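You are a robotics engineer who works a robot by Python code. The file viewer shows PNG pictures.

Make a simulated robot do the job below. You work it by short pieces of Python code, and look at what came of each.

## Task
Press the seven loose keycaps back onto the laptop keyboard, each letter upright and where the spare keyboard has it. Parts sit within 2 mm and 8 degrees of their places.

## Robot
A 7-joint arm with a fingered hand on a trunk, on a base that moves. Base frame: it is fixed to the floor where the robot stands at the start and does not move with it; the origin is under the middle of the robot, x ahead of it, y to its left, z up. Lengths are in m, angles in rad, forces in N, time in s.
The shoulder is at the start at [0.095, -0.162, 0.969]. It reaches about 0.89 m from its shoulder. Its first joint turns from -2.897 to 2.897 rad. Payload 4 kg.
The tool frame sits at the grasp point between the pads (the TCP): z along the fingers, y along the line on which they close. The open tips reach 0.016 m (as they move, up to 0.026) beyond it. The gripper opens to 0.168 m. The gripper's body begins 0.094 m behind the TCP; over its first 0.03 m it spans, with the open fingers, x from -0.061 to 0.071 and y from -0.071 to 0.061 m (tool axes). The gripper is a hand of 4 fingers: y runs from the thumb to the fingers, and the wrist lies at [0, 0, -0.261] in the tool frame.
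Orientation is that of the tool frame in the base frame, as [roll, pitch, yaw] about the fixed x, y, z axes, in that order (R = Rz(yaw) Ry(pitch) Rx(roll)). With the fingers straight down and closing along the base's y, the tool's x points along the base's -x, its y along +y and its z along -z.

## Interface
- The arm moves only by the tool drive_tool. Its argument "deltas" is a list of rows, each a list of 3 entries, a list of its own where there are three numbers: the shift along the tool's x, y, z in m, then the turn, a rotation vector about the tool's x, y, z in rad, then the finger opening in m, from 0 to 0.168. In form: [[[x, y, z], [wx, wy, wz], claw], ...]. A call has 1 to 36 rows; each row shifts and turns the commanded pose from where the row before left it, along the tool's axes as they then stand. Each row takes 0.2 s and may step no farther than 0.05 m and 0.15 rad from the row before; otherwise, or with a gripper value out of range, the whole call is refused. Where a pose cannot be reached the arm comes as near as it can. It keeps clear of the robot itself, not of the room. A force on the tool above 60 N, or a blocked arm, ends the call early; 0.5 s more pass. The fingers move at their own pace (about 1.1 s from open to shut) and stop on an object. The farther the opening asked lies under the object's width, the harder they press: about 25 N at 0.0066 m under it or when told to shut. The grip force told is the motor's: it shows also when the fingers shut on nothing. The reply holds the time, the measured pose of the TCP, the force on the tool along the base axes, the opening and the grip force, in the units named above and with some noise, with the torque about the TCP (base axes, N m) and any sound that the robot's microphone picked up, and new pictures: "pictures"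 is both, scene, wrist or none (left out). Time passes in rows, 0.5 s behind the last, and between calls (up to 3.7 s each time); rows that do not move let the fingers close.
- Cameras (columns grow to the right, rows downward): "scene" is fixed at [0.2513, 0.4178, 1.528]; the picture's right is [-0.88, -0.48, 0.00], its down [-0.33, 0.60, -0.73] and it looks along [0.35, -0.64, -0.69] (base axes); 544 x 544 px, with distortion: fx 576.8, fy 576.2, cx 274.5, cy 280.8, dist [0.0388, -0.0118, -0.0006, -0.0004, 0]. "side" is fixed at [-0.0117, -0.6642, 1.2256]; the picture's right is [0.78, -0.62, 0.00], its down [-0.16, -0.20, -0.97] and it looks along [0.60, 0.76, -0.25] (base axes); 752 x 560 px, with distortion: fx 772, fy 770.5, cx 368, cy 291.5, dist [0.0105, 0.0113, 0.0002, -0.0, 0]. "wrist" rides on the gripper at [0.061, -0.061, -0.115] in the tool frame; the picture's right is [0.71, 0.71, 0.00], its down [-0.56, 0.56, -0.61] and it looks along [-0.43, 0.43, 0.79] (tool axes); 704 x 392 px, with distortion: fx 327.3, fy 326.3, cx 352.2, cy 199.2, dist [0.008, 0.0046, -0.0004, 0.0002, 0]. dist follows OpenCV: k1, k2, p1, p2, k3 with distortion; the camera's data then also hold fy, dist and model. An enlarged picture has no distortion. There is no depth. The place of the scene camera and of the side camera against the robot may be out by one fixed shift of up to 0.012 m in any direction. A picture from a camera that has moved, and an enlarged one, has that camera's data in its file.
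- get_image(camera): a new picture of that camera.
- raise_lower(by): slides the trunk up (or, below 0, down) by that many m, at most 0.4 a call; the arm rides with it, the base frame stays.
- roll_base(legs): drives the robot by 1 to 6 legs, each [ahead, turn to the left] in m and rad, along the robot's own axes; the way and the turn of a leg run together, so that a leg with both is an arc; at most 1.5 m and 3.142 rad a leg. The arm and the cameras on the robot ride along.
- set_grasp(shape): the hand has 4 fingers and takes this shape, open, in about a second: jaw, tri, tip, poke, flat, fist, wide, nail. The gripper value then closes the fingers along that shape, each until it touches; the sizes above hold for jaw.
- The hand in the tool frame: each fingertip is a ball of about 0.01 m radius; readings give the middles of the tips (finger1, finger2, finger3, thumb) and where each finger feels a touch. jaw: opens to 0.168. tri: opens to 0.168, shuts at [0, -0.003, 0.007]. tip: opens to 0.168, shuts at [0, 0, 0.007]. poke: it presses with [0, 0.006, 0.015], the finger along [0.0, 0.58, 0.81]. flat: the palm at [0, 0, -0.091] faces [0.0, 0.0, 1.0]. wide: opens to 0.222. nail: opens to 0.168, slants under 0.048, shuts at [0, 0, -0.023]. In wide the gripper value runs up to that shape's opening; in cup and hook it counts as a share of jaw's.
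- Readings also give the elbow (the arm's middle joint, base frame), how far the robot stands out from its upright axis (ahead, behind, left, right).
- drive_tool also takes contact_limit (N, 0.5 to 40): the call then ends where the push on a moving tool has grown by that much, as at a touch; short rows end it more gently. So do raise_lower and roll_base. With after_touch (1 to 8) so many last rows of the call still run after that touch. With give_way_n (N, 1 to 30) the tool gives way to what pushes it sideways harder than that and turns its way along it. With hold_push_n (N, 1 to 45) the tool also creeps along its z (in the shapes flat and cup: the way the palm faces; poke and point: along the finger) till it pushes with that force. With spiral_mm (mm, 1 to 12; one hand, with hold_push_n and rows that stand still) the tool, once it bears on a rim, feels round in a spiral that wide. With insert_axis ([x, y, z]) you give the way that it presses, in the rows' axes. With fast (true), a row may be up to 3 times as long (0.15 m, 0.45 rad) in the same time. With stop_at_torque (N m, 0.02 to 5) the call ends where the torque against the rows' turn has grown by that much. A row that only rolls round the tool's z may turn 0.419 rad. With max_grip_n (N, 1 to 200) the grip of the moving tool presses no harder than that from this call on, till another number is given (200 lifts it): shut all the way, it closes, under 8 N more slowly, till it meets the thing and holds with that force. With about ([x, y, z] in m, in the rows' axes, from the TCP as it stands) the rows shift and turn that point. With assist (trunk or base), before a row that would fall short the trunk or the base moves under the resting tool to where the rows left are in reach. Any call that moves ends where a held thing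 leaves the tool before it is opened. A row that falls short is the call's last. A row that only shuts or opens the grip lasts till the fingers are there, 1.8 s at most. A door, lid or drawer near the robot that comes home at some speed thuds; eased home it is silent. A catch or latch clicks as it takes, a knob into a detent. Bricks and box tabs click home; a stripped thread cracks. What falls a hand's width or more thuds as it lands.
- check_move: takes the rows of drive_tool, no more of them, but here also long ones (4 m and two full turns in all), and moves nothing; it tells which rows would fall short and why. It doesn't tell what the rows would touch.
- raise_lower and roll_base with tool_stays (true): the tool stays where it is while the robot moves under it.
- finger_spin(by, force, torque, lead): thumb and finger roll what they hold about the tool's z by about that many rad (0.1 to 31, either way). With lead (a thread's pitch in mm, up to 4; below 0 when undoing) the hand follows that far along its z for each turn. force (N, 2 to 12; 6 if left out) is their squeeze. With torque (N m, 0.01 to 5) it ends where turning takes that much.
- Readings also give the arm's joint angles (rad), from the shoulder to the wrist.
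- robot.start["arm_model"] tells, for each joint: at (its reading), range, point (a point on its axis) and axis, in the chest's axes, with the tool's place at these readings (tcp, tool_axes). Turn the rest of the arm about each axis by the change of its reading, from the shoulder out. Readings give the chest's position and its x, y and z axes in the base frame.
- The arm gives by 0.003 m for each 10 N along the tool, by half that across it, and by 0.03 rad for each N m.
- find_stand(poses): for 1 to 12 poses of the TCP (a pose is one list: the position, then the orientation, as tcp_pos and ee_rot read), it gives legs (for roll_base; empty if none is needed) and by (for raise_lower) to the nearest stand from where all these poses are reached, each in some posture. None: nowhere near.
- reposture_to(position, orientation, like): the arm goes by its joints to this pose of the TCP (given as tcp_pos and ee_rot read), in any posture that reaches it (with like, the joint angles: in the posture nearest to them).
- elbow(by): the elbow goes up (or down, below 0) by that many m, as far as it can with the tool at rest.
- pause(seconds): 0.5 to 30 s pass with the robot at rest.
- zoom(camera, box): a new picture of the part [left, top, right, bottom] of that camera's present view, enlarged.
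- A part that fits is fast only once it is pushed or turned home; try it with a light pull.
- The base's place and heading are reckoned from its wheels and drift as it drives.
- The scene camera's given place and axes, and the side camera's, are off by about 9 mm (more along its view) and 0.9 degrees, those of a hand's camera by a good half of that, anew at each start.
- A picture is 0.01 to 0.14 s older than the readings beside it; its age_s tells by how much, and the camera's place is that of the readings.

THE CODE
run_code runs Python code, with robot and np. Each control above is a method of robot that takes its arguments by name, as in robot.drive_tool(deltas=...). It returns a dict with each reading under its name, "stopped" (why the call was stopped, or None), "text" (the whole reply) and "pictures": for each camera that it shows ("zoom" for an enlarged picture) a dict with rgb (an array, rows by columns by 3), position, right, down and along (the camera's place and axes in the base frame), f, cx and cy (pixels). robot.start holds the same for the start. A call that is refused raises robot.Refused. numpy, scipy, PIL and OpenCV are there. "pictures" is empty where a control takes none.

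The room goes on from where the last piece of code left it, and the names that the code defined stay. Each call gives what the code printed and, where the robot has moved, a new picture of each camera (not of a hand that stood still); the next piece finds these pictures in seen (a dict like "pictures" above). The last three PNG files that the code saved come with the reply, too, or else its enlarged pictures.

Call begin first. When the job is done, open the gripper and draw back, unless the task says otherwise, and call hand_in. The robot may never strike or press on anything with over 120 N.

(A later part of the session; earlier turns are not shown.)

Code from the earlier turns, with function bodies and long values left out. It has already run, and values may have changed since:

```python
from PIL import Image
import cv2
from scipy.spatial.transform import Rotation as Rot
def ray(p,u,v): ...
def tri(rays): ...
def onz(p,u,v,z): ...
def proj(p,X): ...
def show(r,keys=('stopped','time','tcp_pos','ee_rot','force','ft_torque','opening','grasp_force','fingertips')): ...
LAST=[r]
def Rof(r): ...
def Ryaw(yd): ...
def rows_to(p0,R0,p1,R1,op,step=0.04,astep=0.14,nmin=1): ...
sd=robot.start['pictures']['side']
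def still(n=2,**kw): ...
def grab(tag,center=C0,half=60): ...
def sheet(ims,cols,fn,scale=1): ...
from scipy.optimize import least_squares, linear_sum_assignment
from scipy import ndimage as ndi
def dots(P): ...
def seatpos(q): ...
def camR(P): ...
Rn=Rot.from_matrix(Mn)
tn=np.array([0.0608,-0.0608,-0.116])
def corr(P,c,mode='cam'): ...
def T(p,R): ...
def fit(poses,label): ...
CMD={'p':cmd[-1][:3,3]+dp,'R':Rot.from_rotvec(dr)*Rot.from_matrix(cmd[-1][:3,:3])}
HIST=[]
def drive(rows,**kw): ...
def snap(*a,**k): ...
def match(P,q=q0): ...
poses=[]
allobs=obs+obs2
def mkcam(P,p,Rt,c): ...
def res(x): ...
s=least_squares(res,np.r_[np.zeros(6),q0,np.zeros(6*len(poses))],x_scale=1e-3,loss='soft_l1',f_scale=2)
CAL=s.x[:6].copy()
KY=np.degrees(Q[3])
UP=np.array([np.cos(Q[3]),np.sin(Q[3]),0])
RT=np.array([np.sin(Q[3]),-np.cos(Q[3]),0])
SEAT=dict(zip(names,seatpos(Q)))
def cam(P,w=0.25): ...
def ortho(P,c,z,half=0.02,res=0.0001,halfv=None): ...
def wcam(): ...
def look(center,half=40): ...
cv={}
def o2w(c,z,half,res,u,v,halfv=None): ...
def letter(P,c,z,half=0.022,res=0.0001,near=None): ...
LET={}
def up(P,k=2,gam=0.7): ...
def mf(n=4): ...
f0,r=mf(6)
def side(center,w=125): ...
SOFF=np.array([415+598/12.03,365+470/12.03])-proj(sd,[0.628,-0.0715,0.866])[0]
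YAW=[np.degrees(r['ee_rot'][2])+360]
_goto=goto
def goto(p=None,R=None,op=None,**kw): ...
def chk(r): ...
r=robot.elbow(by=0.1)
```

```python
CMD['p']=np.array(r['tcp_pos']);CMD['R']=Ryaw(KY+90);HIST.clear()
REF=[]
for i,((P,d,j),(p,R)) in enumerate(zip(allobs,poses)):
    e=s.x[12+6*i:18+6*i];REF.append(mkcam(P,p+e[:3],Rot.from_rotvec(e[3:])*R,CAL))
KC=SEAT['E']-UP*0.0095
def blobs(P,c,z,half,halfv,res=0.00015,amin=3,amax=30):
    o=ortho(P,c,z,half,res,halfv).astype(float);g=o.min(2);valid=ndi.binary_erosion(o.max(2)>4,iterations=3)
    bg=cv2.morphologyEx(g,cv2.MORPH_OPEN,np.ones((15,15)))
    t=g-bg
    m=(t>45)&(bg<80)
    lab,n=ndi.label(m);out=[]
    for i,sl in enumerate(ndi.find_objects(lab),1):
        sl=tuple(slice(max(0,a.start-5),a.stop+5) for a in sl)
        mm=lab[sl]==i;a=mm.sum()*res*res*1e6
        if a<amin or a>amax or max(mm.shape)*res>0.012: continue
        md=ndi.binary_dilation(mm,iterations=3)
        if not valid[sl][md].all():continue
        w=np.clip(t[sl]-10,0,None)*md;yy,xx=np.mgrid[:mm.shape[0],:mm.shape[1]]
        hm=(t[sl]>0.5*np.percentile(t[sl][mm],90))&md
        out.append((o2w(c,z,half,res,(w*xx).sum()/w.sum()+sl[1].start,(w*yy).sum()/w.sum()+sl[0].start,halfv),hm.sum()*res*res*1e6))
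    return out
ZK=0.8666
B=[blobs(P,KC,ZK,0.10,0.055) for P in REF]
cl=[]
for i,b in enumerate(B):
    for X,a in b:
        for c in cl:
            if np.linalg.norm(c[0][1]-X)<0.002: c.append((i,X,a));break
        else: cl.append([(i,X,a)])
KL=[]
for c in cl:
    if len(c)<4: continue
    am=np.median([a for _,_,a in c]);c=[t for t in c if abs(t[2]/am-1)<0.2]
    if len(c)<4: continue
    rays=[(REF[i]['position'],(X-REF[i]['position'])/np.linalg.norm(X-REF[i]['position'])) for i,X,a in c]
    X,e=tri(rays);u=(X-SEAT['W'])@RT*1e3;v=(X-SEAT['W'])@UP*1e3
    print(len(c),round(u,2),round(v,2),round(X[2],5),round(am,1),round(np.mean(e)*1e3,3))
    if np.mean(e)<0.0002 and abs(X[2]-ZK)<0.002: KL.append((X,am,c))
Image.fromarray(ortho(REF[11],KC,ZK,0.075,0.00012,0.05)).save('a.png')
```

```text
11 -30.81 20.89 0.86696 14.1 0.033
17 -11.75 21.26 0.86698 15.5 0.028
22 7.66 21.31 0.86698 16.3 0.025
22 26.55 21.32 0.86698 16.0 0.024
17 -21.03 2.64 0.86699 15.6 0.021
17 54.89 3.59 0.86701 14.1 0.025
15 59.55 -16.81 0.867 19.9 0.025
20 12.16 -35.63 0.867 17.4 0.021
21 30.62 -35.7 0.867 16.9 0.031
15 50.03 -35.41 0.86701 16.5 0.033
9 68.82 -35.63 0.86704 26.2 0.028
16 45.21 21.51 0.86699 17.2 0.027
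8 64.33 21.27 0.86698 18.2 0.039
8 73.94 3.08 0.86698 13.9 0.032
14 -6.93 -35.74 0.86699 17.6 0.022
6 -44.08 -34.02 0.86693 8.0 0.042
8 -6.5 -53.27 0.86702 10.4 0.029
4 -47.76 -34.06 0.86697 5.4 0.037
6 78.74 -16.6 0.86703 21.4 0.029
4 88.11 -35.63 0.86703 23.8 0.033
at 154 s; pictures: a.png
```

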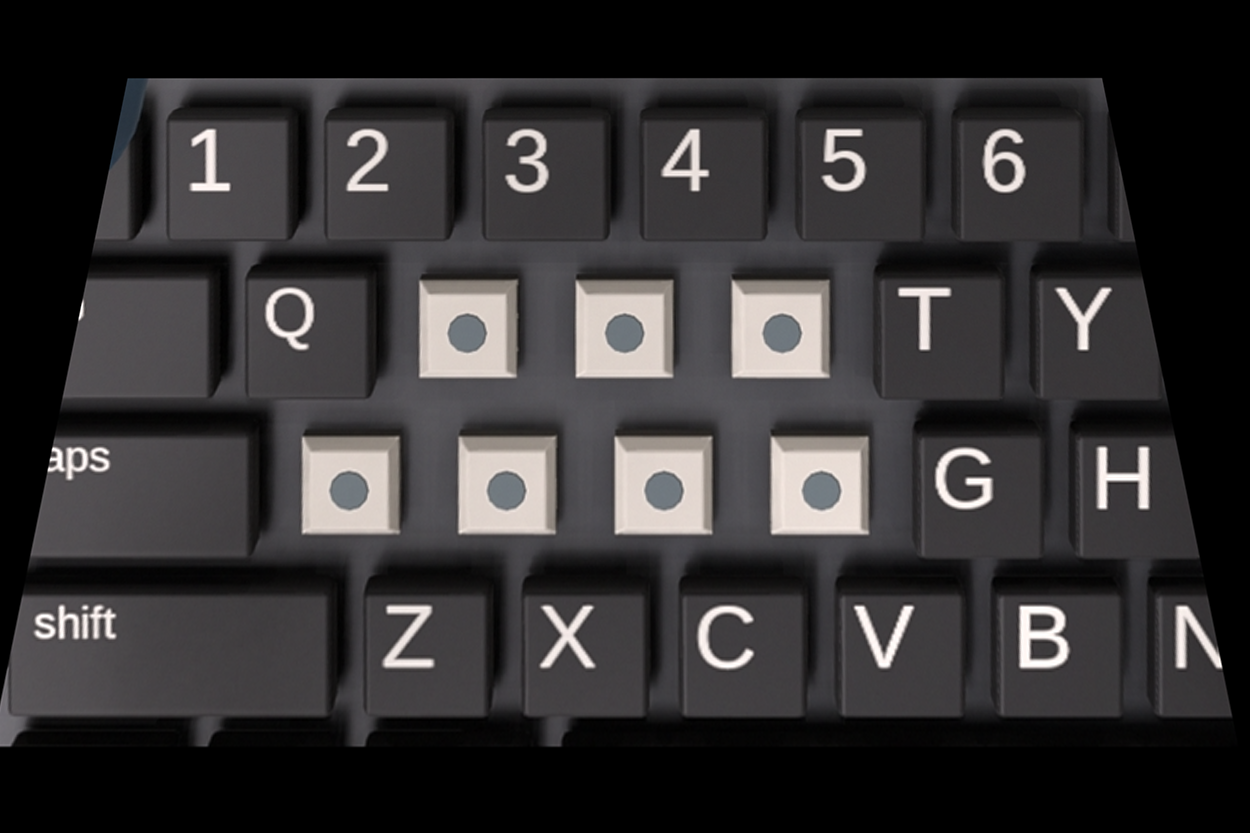

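```python
ZK=0.8670
KLX=np.array([k[0] for k in KL]);KLA=np.array([k[1] for k in KL])
def setpose(P,C):
    Q_=dict(P);Q_.update({k:C[k] for k in('position','right','down','along')});return Q_
def adj(P,e):
    # rigid change about the TCP
    R=Rot.from_rotvec(e[3:]);c=P['cp'];Q_=dict(P)
    Q_.update(position=c+R.apply(P['position']-c)+e[:3],right=R.apply(P['right']),down=R.apply(P['down']),along=R.apply(P['along']));return Q_
def tcp_of(P):
    R=camR(P)*Rot.from_rotvec(CAL[3:]).inv()*Rn.inv();return P['position']-R.apply(tn+CAL[:3]),R
def locate(Ps,verbose=True,tol=0.003):
    """Ps: pictures from one resting pose; refine that pose on the fixed keys' letters"""
    M=[]
    for P in Ps:
        for X,a in blobs(P,KC+RT*0.04,ZK,0.14,0.055,amax=40):
            d=np.linalg.norm(KLX-X,axis=1);i=d.argmin()
            if d[i]<tol and abs(a/KLA[i]-1)<0.25: M.append((P,i,proj(P,X)[0]))
    if len(M)<3:
        if verbose:print('locate: only',len(M))
        return Ps,None
    def res(e):
        A={id(P):adj(P,e) for P in Ps}
        return np.concatenate([(proj(A[id(P)],KLX[i])[0]-uv)/(0.12+0.00015*P['f']) for P,i,uv in M]+[e[:3]/0.001,e[3:]/0.003])
    so=least_squares(res,np.zeros(6),x_scale=1e-3,loss='cauchy',f_scale=2)
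    out=[adj(P,so.x) for P in Ps];sg=np.sqrt(np.diag(np.linalg.inv(so.jac.T@so.jac)))
    p,R=tcp_of(out[0])
    if verbose:print('locate n',len(M),'med',round(float(np.median(np.abs(so.fun[:-6]))),2),'true-cmd',((p-out[0]['cp'])*1e3).round(2),((R*out[0]['cR'].inv()).as_rotvec()*1e3).round(1),'sig',(sg[:3]*1e3).round(2))
    return out,(p,R)
def extend_map(Ps):
    global KLX,KLA
    for P in Ps:
        for X,a in blobs(P,KC+RT*0.04,ZK,0.14,0.055):
            u=(X-SEAT['W'])@RT;v=(X-SEAT['W'])@UP
            if a>9 and u>0.06 and -0.045<v<0.027 and np.linalg.norm(KLX-X,axis=1).min()>0.004:
                KLX=np.vstack([KLX,X]);KLA=np.r_[KLA,a]
SV=[]
for y,p in [(129,[0.58,0.06,0.94]),(174,[0.58,0.04,0.94]),(39,[0.58,0.04,0.94]),(-6,[0.58,0.04,0.94]),(-51,[0.59,0.02,0.945]),(219,[0.59,0.02,0.945])]:
    goto([p[0],p[1],0.97],y,0.13);goto(p);still(2)
    Ps=[look(KC+RT*0.01,80),look([0.64,0.045,0.865],60),look([0.627,-0.05,0.865],60)]
    Ps,t=locate(Ps);SV.append(Ps)
print(np.mean(HIST,0))
sheet([P['rgb'] for Ps in SV for P in Ps],3,'a.png',0.65)
```

```text
locate n 8 med 0.21 true-cmd [-0.81  1.1  -0.5 ] [-0.2  0.2  2.6] sig [0.21 0.18 0.16]
locate n 14 med 0.16 true-cmd [-0.43  1.33 -0.04] [-2.2 -3.8  0.4] sig [0.13 0.11 0.16]
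locate n 14 med 0.2 true-cmd [-0.93  1.05  0.14] [-0.8  1.2  2.4] sig [0.11 0.11 0.2 ]
locate n 20 med 0.19 true-cmd [-1.16  1.33  0.5 ] [ 1.8 -1.   3.4] sig [0.09 0.1  0.13]
locate n 17 med 0.18 true-cmd [-1.34  1.24  1.12] [ 3.3 -4.1  6. ] sig [0.1  0.15 0.16]
locate n 15 med 0.25 true-cmd [-1.67  1.37  0.97] [-1.7 -1.7  3.6] sig [0.11 0.1  0.17]
[-0.0008  0.0016  0.0003  0.0007 -0.0019  0.0024]
at 184 s; pictures: scene, wrist, side, a.png
```

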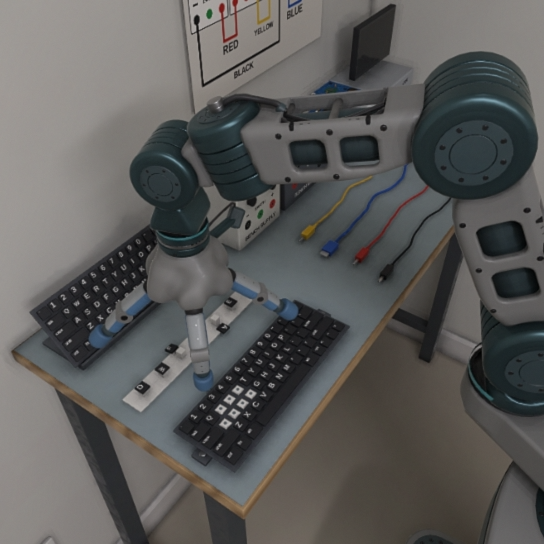

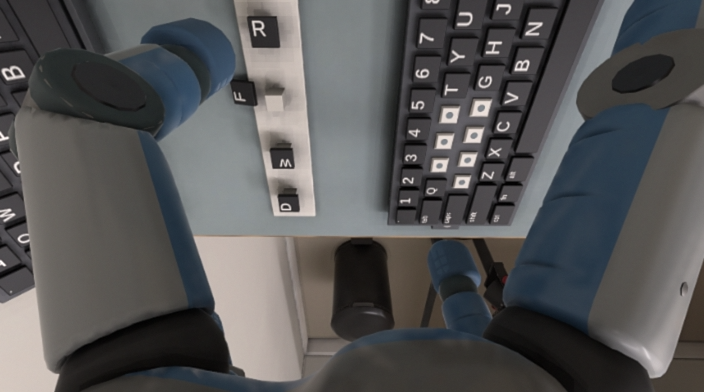

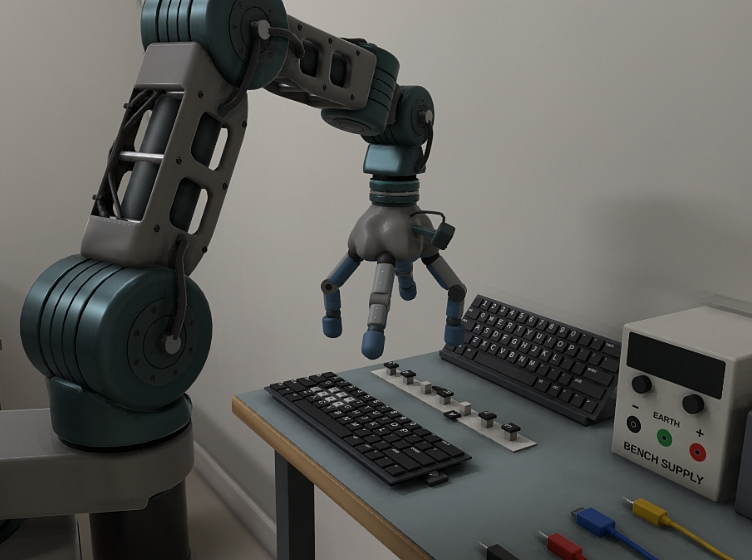

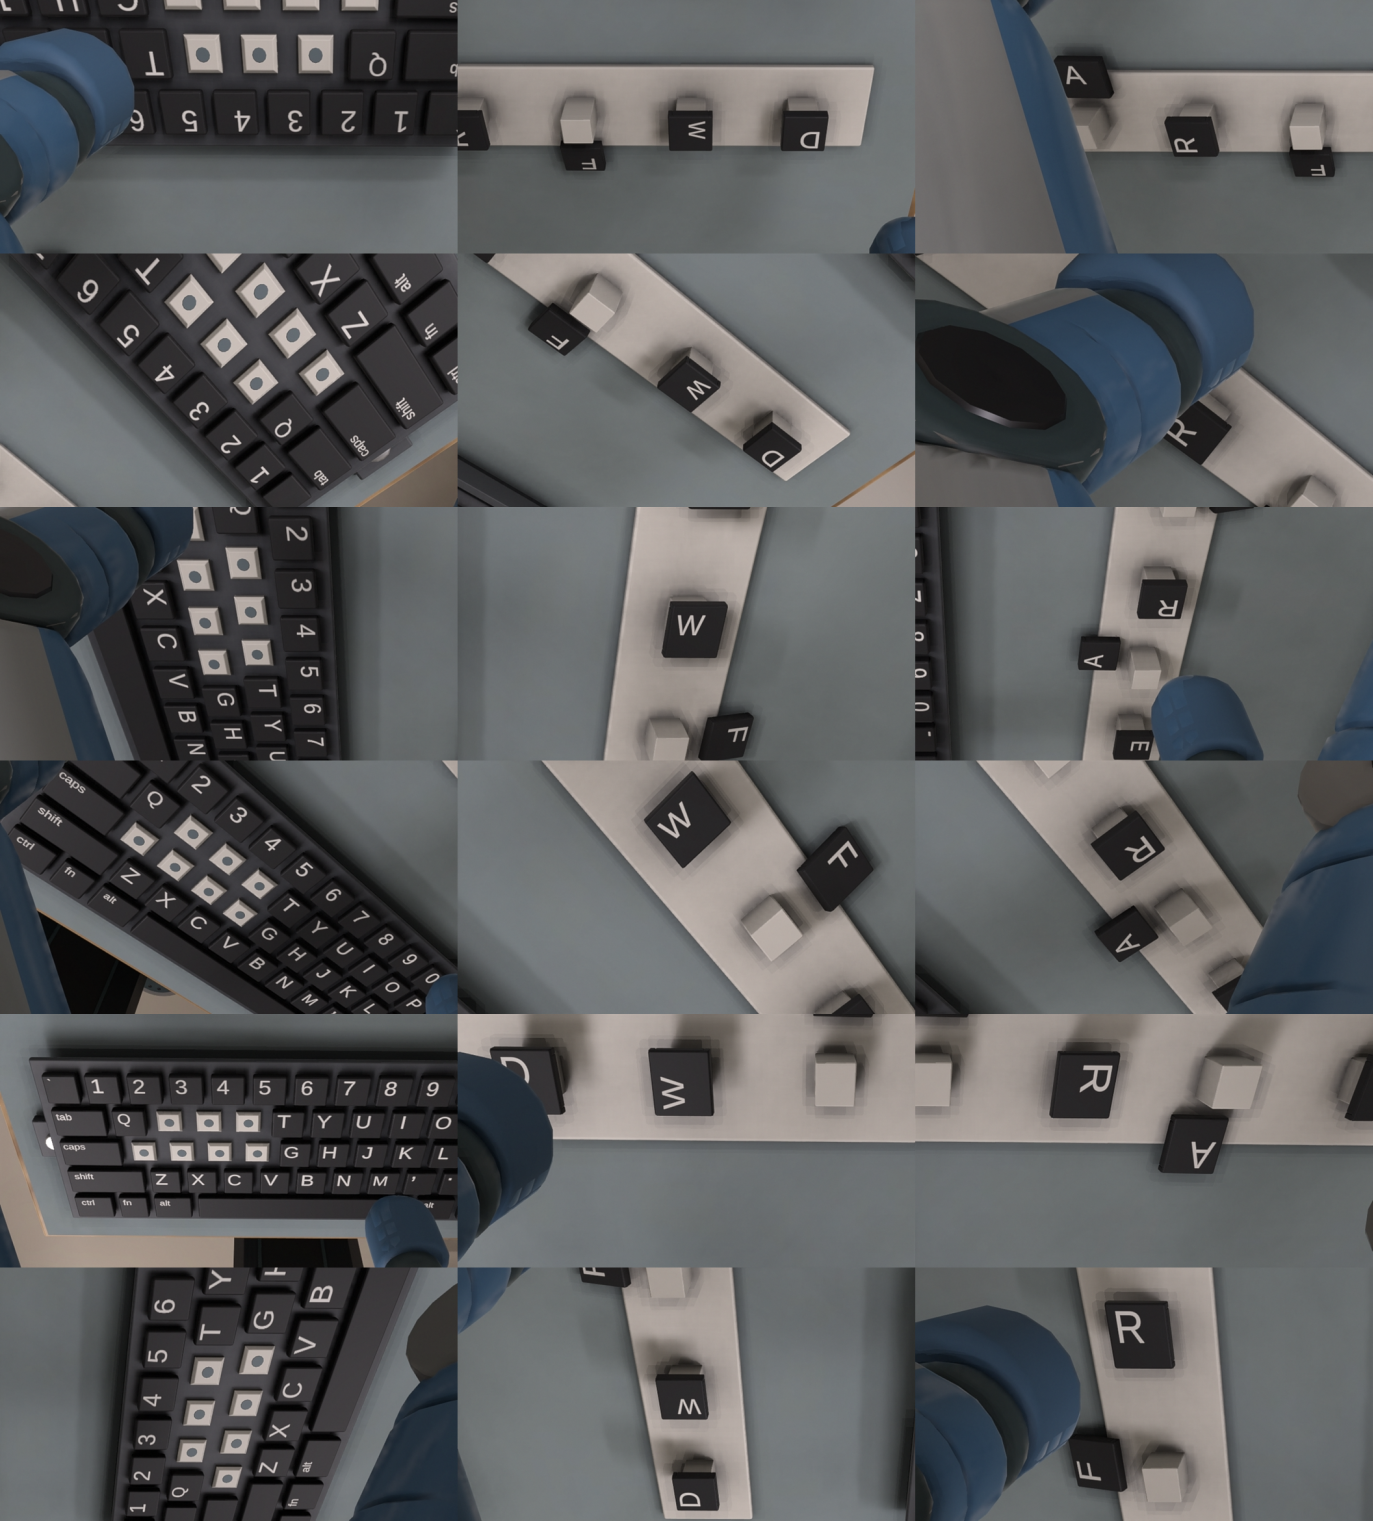

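```python
CMD['p']=CMD['p']+np.array([-0.001,0.0013,0.0003]);CMD['R']=Rot.from_rotvec([0,-0.0015,0.003])*CMD['R'];HIST.clear()
for Ps in SV[3:5]: extend_map(Ps[:1])
print(len(KLX))
def uvz(X): return np.array([(X-SEAT['W'])@RT*1e3,(X-SEAT['W'])@UP*1e3,X[2]*1e3])
def kb(u,v,z): 
    X=SEAT['W']+RT*u*1e-3+UP*v*1e-3;X[2]=z*1e-3;return X
guess={k:LET[k].copy() for k in LET}
for k in 'DWRES':guess[k][2]=0.8678
guess['F']=np.array([0.657,0.008,0.856]);guess['A'][2]=0.857
def findletter(P,g,tol=0.006):
    b=blobs(P,g,g[2],0.014,0.014,res=0.00012,amin=8,amax=32)
    if not b:return None
    X,a=min(b,key=lambda t:np.linalg.norm(t[0]-g))
    return (X,a) if np.linalg.norm(X-g)<tol else None
def rayto(P,X): return P['position'],(X-P['position'])/np.linalg.norm(X-P['position'])
for k in 'DWFRA':
    c=[(P,)+f for Ps in SV for P in Ps[1:] for f in [findletter(P,guess[k])] if f]
    am=np.median([t[2] for t in c]);c=[t for t in c if abs(t[2]/am-1)<0.2]
    X,e=tri([rayto(P,X) for P,X,a in c]);LET[k]=X;print(k,len(c),X,uvz(X).round(2),round(am,1),(np.array(e)*1e3).round(2))
for k in 'DWRES':
    c=[(P,)+f for P in(cv[k,84],cv[k,264]) for f in [findletter(P,guess[k])] if f]
    if len(c)==2:
        X,e=tri([rayto(P,X) for P,X,a in c]);print(k,'old',X,uvz(X).round(2),(np.array(e)*1e3).round(2))
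        if k in 'ES':LET[k]=X
def grid(im,half,res,step=0.005,halfv=None):
    im=(255*(im/255.)**0.6).astype(np.uint8).copy();H,W=im.shape[:2]
    for t in np.arange(-0.2,0.2001,step):
        x=int(round(W/2+t/res));y=int(round(H/2+t/res))
        if 0<=x<W: im[::4,x]=(255,0,0) if abs(t)<1e-6 else (0,255,0)
        if 0<=y<H: im[y,::4]=(255,0,0) if abs(t)<1e-6 else (0,255,0)
    return im
c=kb(70,112,857)
sheet([grid(ortho(P,c,0.8535,0.1,0.00015,0.03),0.1,0.00015,0.01) for P in (SV[3][1],SV[3][2],SV[4][2])],1,'a.png')
print(uvz(c))
```

```text
32
D 3 [0.6475 0.0891 0.8678] [-36.9  113.51 867.77] 22.2 [0.08 0.12 0.05]
W 6 [0.6387 0.0498 0.8679] [  3.18 109.03 867.93] 17.8 [0.14 0.05 0.12 0.02 0.13 0.03]
F 6 [0.6613 0.0054 0.8547] [ 44.78 136.45 854.75] 13.2 [0.05 0.06 0.1  0.13 0.11 0.07]
R 5 [ 0.6337 -0.0353  0.868 ] [ 88.23 113.41 867.98] 22.5 [0.05 0.16 0.06 0.04 0.08]
A 4 [ 0.6081 -0.0691  0.8568] [124.71  91.7  856.81] 18.4 [0.11 0.17 0.08 0.08]
D old [0.6474 0.0888 0.8675] [-36.6  113.37 867.53] [0.1 0.1]
W old [0.6385 0.0498 0.868 ] [  3.12 108.81 867.96] [0.28 0.28]
R old [ 0.6335 -0.0351  0.8678] [ 88.05 113.19 867.8 ] [0.28 0.28]
S old [ 0.6167 -0.1493  0.8675] [203.42 109.08 867.52] [0.01 0.01]
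[ 70. 112. 857.]
at 184 s; pictures: a.png
```

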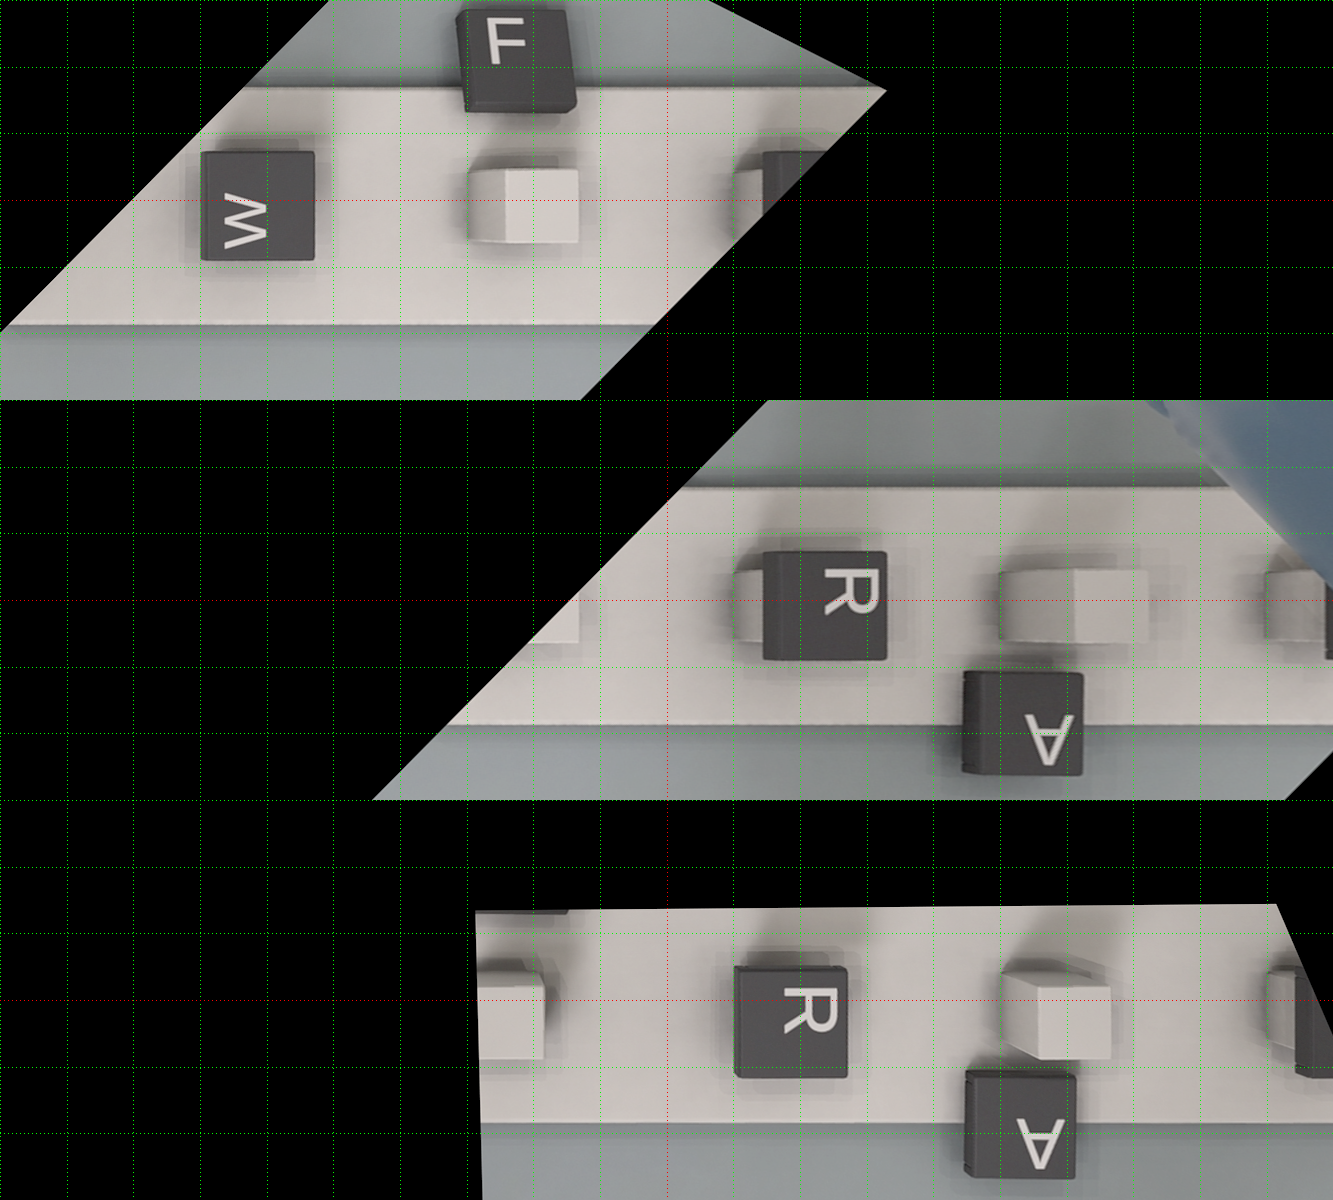

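```python
ROT0={'D':0,'E':0,'F':0,'W':90,'S':90,'R':-90,'A':180}
def capimg(P,c,R,half=0.0105,res=0.00005):
    n=int(round(2*half/res));a=(np.arange(n)+.5)*res-half;A,B=np.meshgrid(a,-a)
    X=c+R.apply(np.stack([A.ravel(),B.ravel(),0*A.ravel()],1))
    uv=proj(P,X).reshape(n,n,2).astype(np.float32)
    return cv2.remap(P['rgb'],uv[...,0],uv[...,1],cv2.INTER_CUBIC)
RK=Rot.from_matrix(np.stack([RT,UP,[0,0,1]],1))   # keyboard axes: right, up, z
def Rcap(deg,tx=0,ty=0): return RK*Rot.from_euler('xyz',[tx,ty,0],degrees=True)*Rot.from_euler('z',deg,degrees=True)
CAP={'D':kb(-34.7,111.1,867.9),'W':kb(5.3,111.1,867.9),'R':kb(85.3,111.1,867.9),'E':kb(165.3,111.1,867.9),'S':kb(205.3,111.1,867.9),'A':kb(123.6,93.6,856.8),'F':kb(47.3,133,855.5)}
pick={'D':(cv['D',84],cv['D',264]),'W':(SV[3][1],SV[4][1]),'R':(SV[3][2],SV[5][2]),'E':(cv['E',84],SV[2][2]),'S':(cv['S',84],cv['S',264]),'A':(SV[4][2],SV[3][2]),'F':(SV[3][1],SV[5][2])}
def deco(im,res=0.00005):
    im=(255*(im/255.)**0.55).astype(np.uint8).copy();n=im.shape[0];h=int(round(0.0075/res))
    for t in(n//2-h,n//2+h): im[::5,t]=(0,255,0);im[t,::5]=(0,255,0)
    im[::5,n//2]=(255,0,0);im[n//2,::5]=(255,0,0);return im
ims=[deco(capimg(P,CAP[k],Rcap(ROT0[k]) if k!='F' else Rcap(4,-11))) for k in 'DWRESAF' for P in pick[k]]
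sheet(ims,4,'a.png',0.85)
```

```text
at 184 s; pictures: a.png
```

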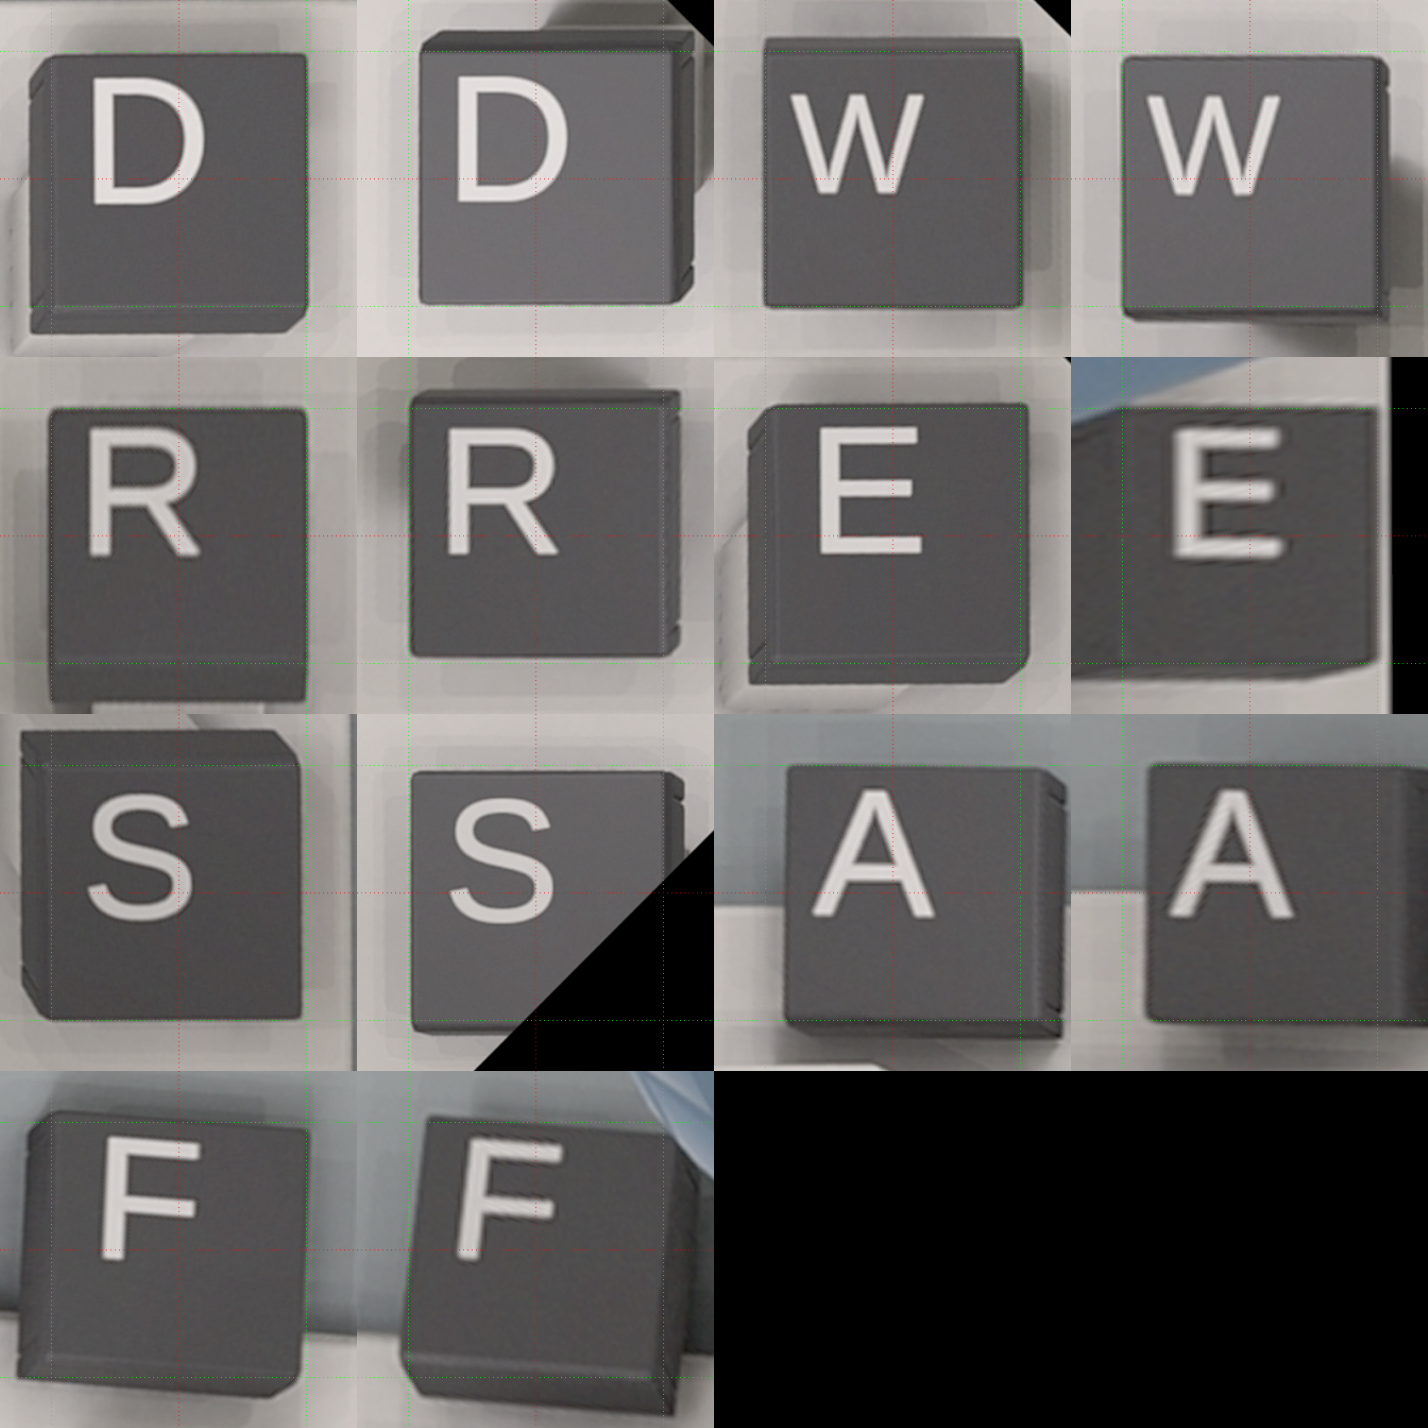

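```python
TH,TR=0.0105,0.00005
def mktemplate(P,c,R):
    g=capimg(P,c,R).astype(float).min(2);n=g.shape[0]
    win=np.zeros_like(g,bool);win[n//2-140:n//2+55,n//2-140:n//2+75]=True
    dark=ndi.binary_fill_holes(g<80);dark=ndi.binary_erosion(dark,iterations=4)&win
    lo=np.median(g[dark]);hi=np.percentile(g[dark],96)
    t=np.clip((g-lo)/(hi-lo),0,1)*dark;t[t<0.1]=0
    ys,xs=np.nonzero(t>0.5);cx=(xs.min()+xs.max())/2;cy=(ys.min()+ys.max())/2
    off=((cx+.5)*TR-TH,TH-(cy+.5)*TR)
    sh=((-0.0021-off[0])/TR,-(0.00235-off[1])/TR)
    return cv2.warpAffine(t,np.array([[1,0,sh[0]],[0,1,sh[1]]]),(n,n)),np.array(off)*1e3
TPL={}
for k,P in {'D':cv['D',84],'W':SV[3][1],'R':SV[5][2],'E':cv['E',84],'S':cv['S',84],'A':SV[4][2],'F':SV[3][1]}.items():
    TPL[k],off=mktemplate(P,CAP[k],Rcap(ROT0[k]) if k!='F' else Rcap(1,-11));print(k,off)
def fitcap(Ps,k,c,R,free=(0,1,5),prior=None,search=True):
    """fit the cap's top-face pose to its letter; e = dx,dy,dz (base), tilt x, tilt y, turn (cap axes)"""
    if isinstance(Ps,dict):Ps=[Ps]
    c=np.array(c,float)
    if search:
        best=None;P=Ps[0];t=cv2.resize(TPL[k][60:280,60:280].astype(np.float32),None,fx=1/3,fy=1/3,interpolation=cv2.INTER_AREA)[1:-1,1:-1]
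        for a in range(-24,25,4):
            Ra=R*Rot.from_euler('z',a,degrees=True);g=capimg(P,c,Ra,0.0135,0.00015).astype(np.float32).min(2)
            m=cv2.matchTemplate(g,t,cv2.TM_CCOEFF_NORMED);_,v,_,l=cv2.minMaxLoc(m)
            if best is None or v>best[0]:best=(v,Ra,l)
        v,R,l=best;c=c+R.apply([(l[0]-41)*0.00015,-(l[1]-41)*0.00015,0])
    ys,xs=np.nonzero(ndi.binary_dilation(TPL[k]>0.5,iterations=12)[::2,::2]);ys*=2;xs*=2
    L=np.stack([(xs+.5)*TR-TH,TH-(ys+.5)*TR,0*xs],1);free=list(free);e=np.zeros(6)
    for sg in(0.00035,0.00015):
        tv=cv2.GaussianBlur(TPL[k],(0,0),sg/TR)[ys,xs];tv=(tv-tv.mean())/tv.std()
        G=[cv2.GaussianBlur(P['rgb'].astype(np.float32).min(2),(0,0),max(0.4,sg*P['f']/np.linalg.norm(P['position']-c)*0.85)) for P in Ps]
        def res(x):
            e[free]=x;X=c+e[:3]+(R*Rot.from_rotvec(e[3:])).apply(L);out=[]
            for P,g in zip(Ps,G):
                uv=proj(P,X);val=ndi.map_coordinates(g,[uv[:,1],uv[:,0]],order=1,mode='nearest');out.append((val-val.mean())/(val.std()+1e-6)-tv)
            return np.concatenate(out)
        so=least_squares(res,e[free].copy(),x_scale=np.array([1e-4]*3+[0.02]*3)[free],diff_step=None);e[free]=so.x
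    return c+e[:3],R*Rot.from_rotvec(e[3:]),1-0.5*np.mean(so.fun**2)
def pcap(c,R,q=None): 
    a=(RK.inv()*R).as_euler('zyx',degrees=True);n=(RK.inv()*R).apply([0,0,1]);x=(RK.inv()*R).apply([1,0,0])
    return 'uvz %s turn %.1f normal %s q %s'%(uvz(c).round(2),np.degrees(np.arctan2(x[1],x[0])),np.degrees(n[:2]).round(1),None if q is None else round(q,3))
for k,Ps in {'W':[SV[3][1],SV[4][1],SV[0][1]],'R':[SV[3][2],SV[4][2],SV[0][2]],'A':[SV[3][2],SV[4][2],SV[0][2]],'F':[SV[3][1],SV[5][2],SV[1][1]],'D':[SV[0][1],SV[1][1],SV[5][1]]}.items():
    print(k,pcap(*fitcap(Ps,k,CAP[k],Rcap(ROT0[k]),free=range(6))))
goto([0.59,0.02,0.97],KY+90,0.016);goto([0.590,0.02,0.875],step=0.012)
f0,r=mf(6)
for z in (0.870,0.869,0.868,0.867,0.866):
    goto([0.590,0.02,z]);f,r=mf(5);print(z,(f-f0).round(2),r['tcp_pos'],r.get('touch'))
    Ps,t=locate([look(KC+UP*0.02,90)])
    if (f-f0)[2]>3.5:break
p0=CMD['p'].copy()
for i in range(1,8):
    goto(p0+RT*0.001*i);f,r=mf(5);d=f-f0;print(i,np.array([d@RT,d@UP,d[2]]).round(2),round(abs(d@RT)/max(d[2],0.1),2))
goto(CMD['p']+[0,0,0.01],step=0.003);print(mf(5)[0]-f0)
```

```text
D [-1.75  2.2 ]
W [-2.075  2.025]
R [-1.9  2.6]
E [-1.275  2.65 ]
S [-2.25   2.075]
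A [-1.125  2.25 ]
F [-1.775  2.825]
W uvz [  5.65 111.1  867.86] turn 90.0 normal [-0.   0.1] q 0.99
R uvz [ 85.51 110.96 867.94] turn -89.8 normal [-0.3 -0.5] q 0.994
A uvz [122.69  93.68 856.73] turn -179.8 normal [ 0.2 -0.4] q 0.989
F uvz [ 47.57 133.44 855.66] turn -0.5 normal [-2.5 13.2] q 0.979
D uvz [-34.43 111.09 867.85] turn -0.2 normal [0.  0.1] q 0.978
0.87 [ 0.05 -0.12  0.27] [0.5912, 0.0197, 0.8687] None
locate n 5 med 0.33 true-cmd [ 0.72 -0.83 -0.61] [-1.5 -0.4  1. ] sig [0.02 0.06 0.2 ]
0.869 [ 0.14 -0.46  0.02] [0.59, 0.0189, 0.8686] None
locate n 4 med 0.21 true-cmd [ 0.8  -0.75 -0.72] [-0.4 -0.5  1.3] sig [0.02 0.06 0.2 ]
0.868 [-0.08 -0.55  1.29] [0.5912, 0.0195, 0.8676] [None, None, None, [0.0018, -0.0178, 0.0182]]
locate n 4 med 0.22 true-cmd [ 0.75 -0.71 -0.32] [-0.6 -0.   1.3] sig [0.02 0.06 0.2 ]
0.867 [-0.69 -0.29  3.35] [0.5909, 0.0196, 0.8674] [None, None, None, [0.0009, -0.0176, 0.0165]]
locate n 4 med 0.21 true-cmd [ 0.49 -0.68  0.43] [-0.7  0.9  0.9] sig [0.02 0.06 0.2 ]
0.866 [ 0.06 -0.54  5.22] [0.5908, 0.0196, 0.868] [None, [0.003, 0.0184, 0.0183], None, [0.0005, -0.0179, 0.0182]]
locate n 5 med 0.3 true-cmd [ 0.41 -0.66  1.99] [-1.3  0.1  0.9] sig [0.02 0.06 0.21]
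1 [-0.56  0.78  5.81] 0.1
2 [-1.84  0.36  4.75] 0.39
3 [-2.36 -0.41  5.65] 0.42
4 [-1.81  0.6   5.13] 0.35
5 [-2.24 -0.23  5.17] 0.43
6 [-2.13  0.63  4.83] 0.44
7 [-2.05  0.26  5.1 ] 0.4
[-0.24  0.04  0.15]
at 215 s; pictures: scene, wrist, side, 324_zoom.png, 327_zoom.png, 330_zoom.png
```

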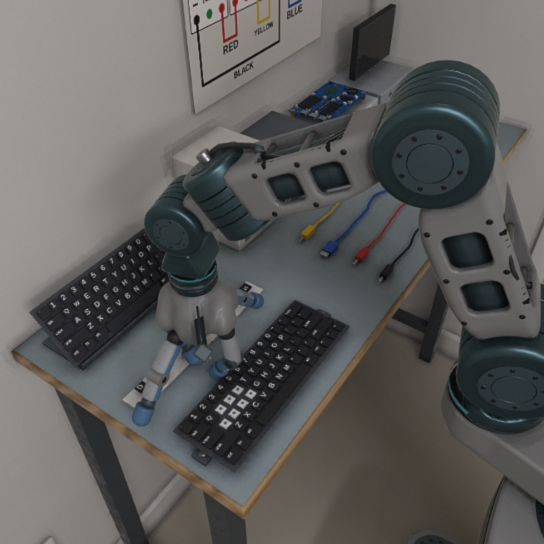

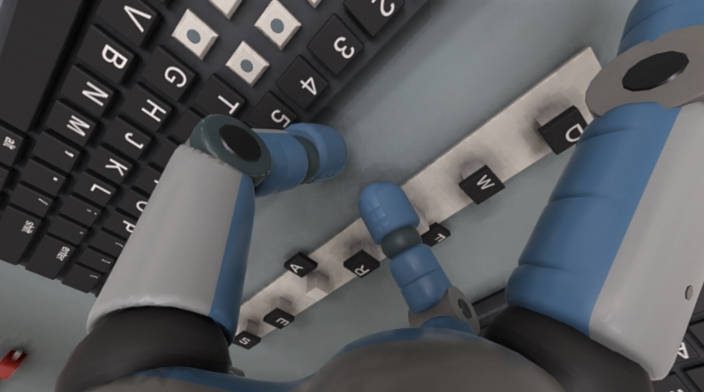

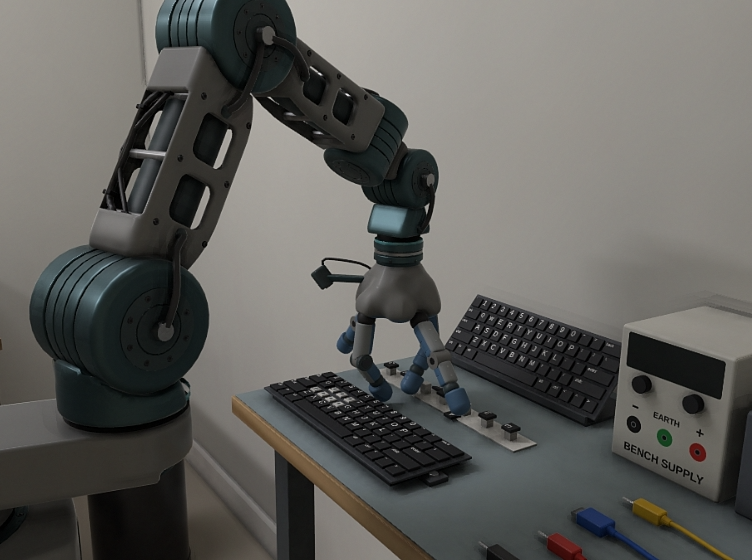

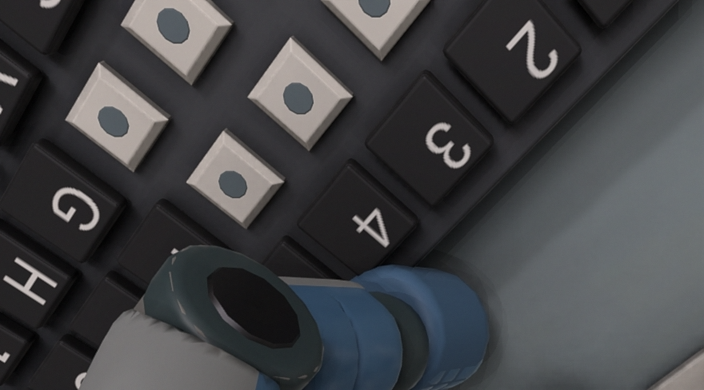

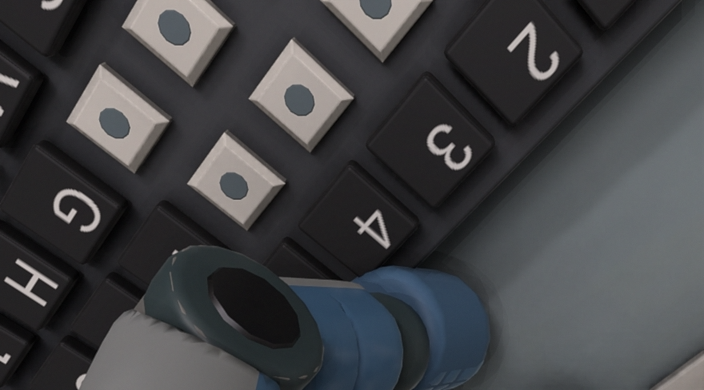

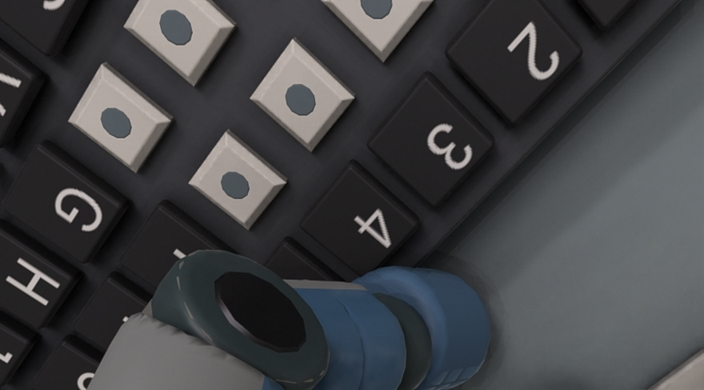

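```python
TIPB=0.0166
def full(): return look(CMD['p'],196)
def where(extra=(),verbose=True,upd=False):
    """locate the hand on the keyboard; extra: further zooms (center, half)"""
    Ps=[cam(snap(box=[0,0,360,200])),cam(snap(box=[250,0,610,200])),cam(snap(box=[200,130,560,330]))]+[look(c,h) for c,h in extra]
    Ps,t=locate(Ps,verbose)
    if upd and t is not None: CMD['p']=t[0].copy()
    return Ps[3:],t
def intool(P,c,R):
    p,Rt=tcp_of(P);return Rt.inv().apply(c-p),Rt.inv()*R
c=CAP['D']
goto([0.59,0.02,0.91],op=0.024);goto([c[0],c[1],0.91]);goto([c[0],c[1],0.892],step=0.008);still(2)
(P,),t=where([(c,40)],upd=True)
cc,Rc,q=fitcap(P,'D',c,Rcap(0),free=(0,1,2,5));print(pcap(cc,Rc,q),intool(P,cc,Rc)[0]*1e3)
goto([c[0],c[1],0.880],step=0.004);r=still(2);show(r)
(P2,),t=where([(c,40)],upd=True)
cc,Rc,q=fitcap(P2,'D',c,Rcap(0),free=(0,1,2,5));print(pcap(cc,Rc,q),intool(P2,cc,Rc)[0]*1e3)
sheet([P['rgb'],P2['rgb']],2,'a.png')
Image.fromarray(up(side(c))).save('b.png')
```

```text
locate n 10 med 0.23 true-cmd [ 0.75 -0.48  0.26] [-1.7  0.5  1.4] sig [0.1  0.11 0.35]
uvz [-34.33 111.4  867.38] turn -0.2 normal [0. 0.] q 0.995 [ 0.0639 -0.4886 24.8799]
{'stopped': None, 'time': 220.5, 'tcp_pos': [0.6436, 0.0882, 0.8786], 'ee_rot': [3.14, 0.002, 1.46], 'force': [-0.1, 0.5, -1.2], 'ft_torque': [0.01, -0.01, 0.01], 'opening': 0.0236, 'grasp_force': 0.1, 'fingertips': [[0.1249, -0.0003, -0.0137], [0.0003, 0.022, 0.0073], [-0.1239, 0.0003, -0.0125], [0.0005, -0.0214, 0.0078]]}
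locate n 9 med 0.23 true-cmd [-0.36  0.81 -0.7 ] [-2.1 -0.8  1.7] sig [0.07 0.08 0.28]
uvz [-34.35 111.34 867.6 ] turn -0.2 normal [0. 0.] q 0.999 [-1.0938  0.6693 11.7034]
at 221 s; pictures: scene, wrist, side, a.png, b.png
```

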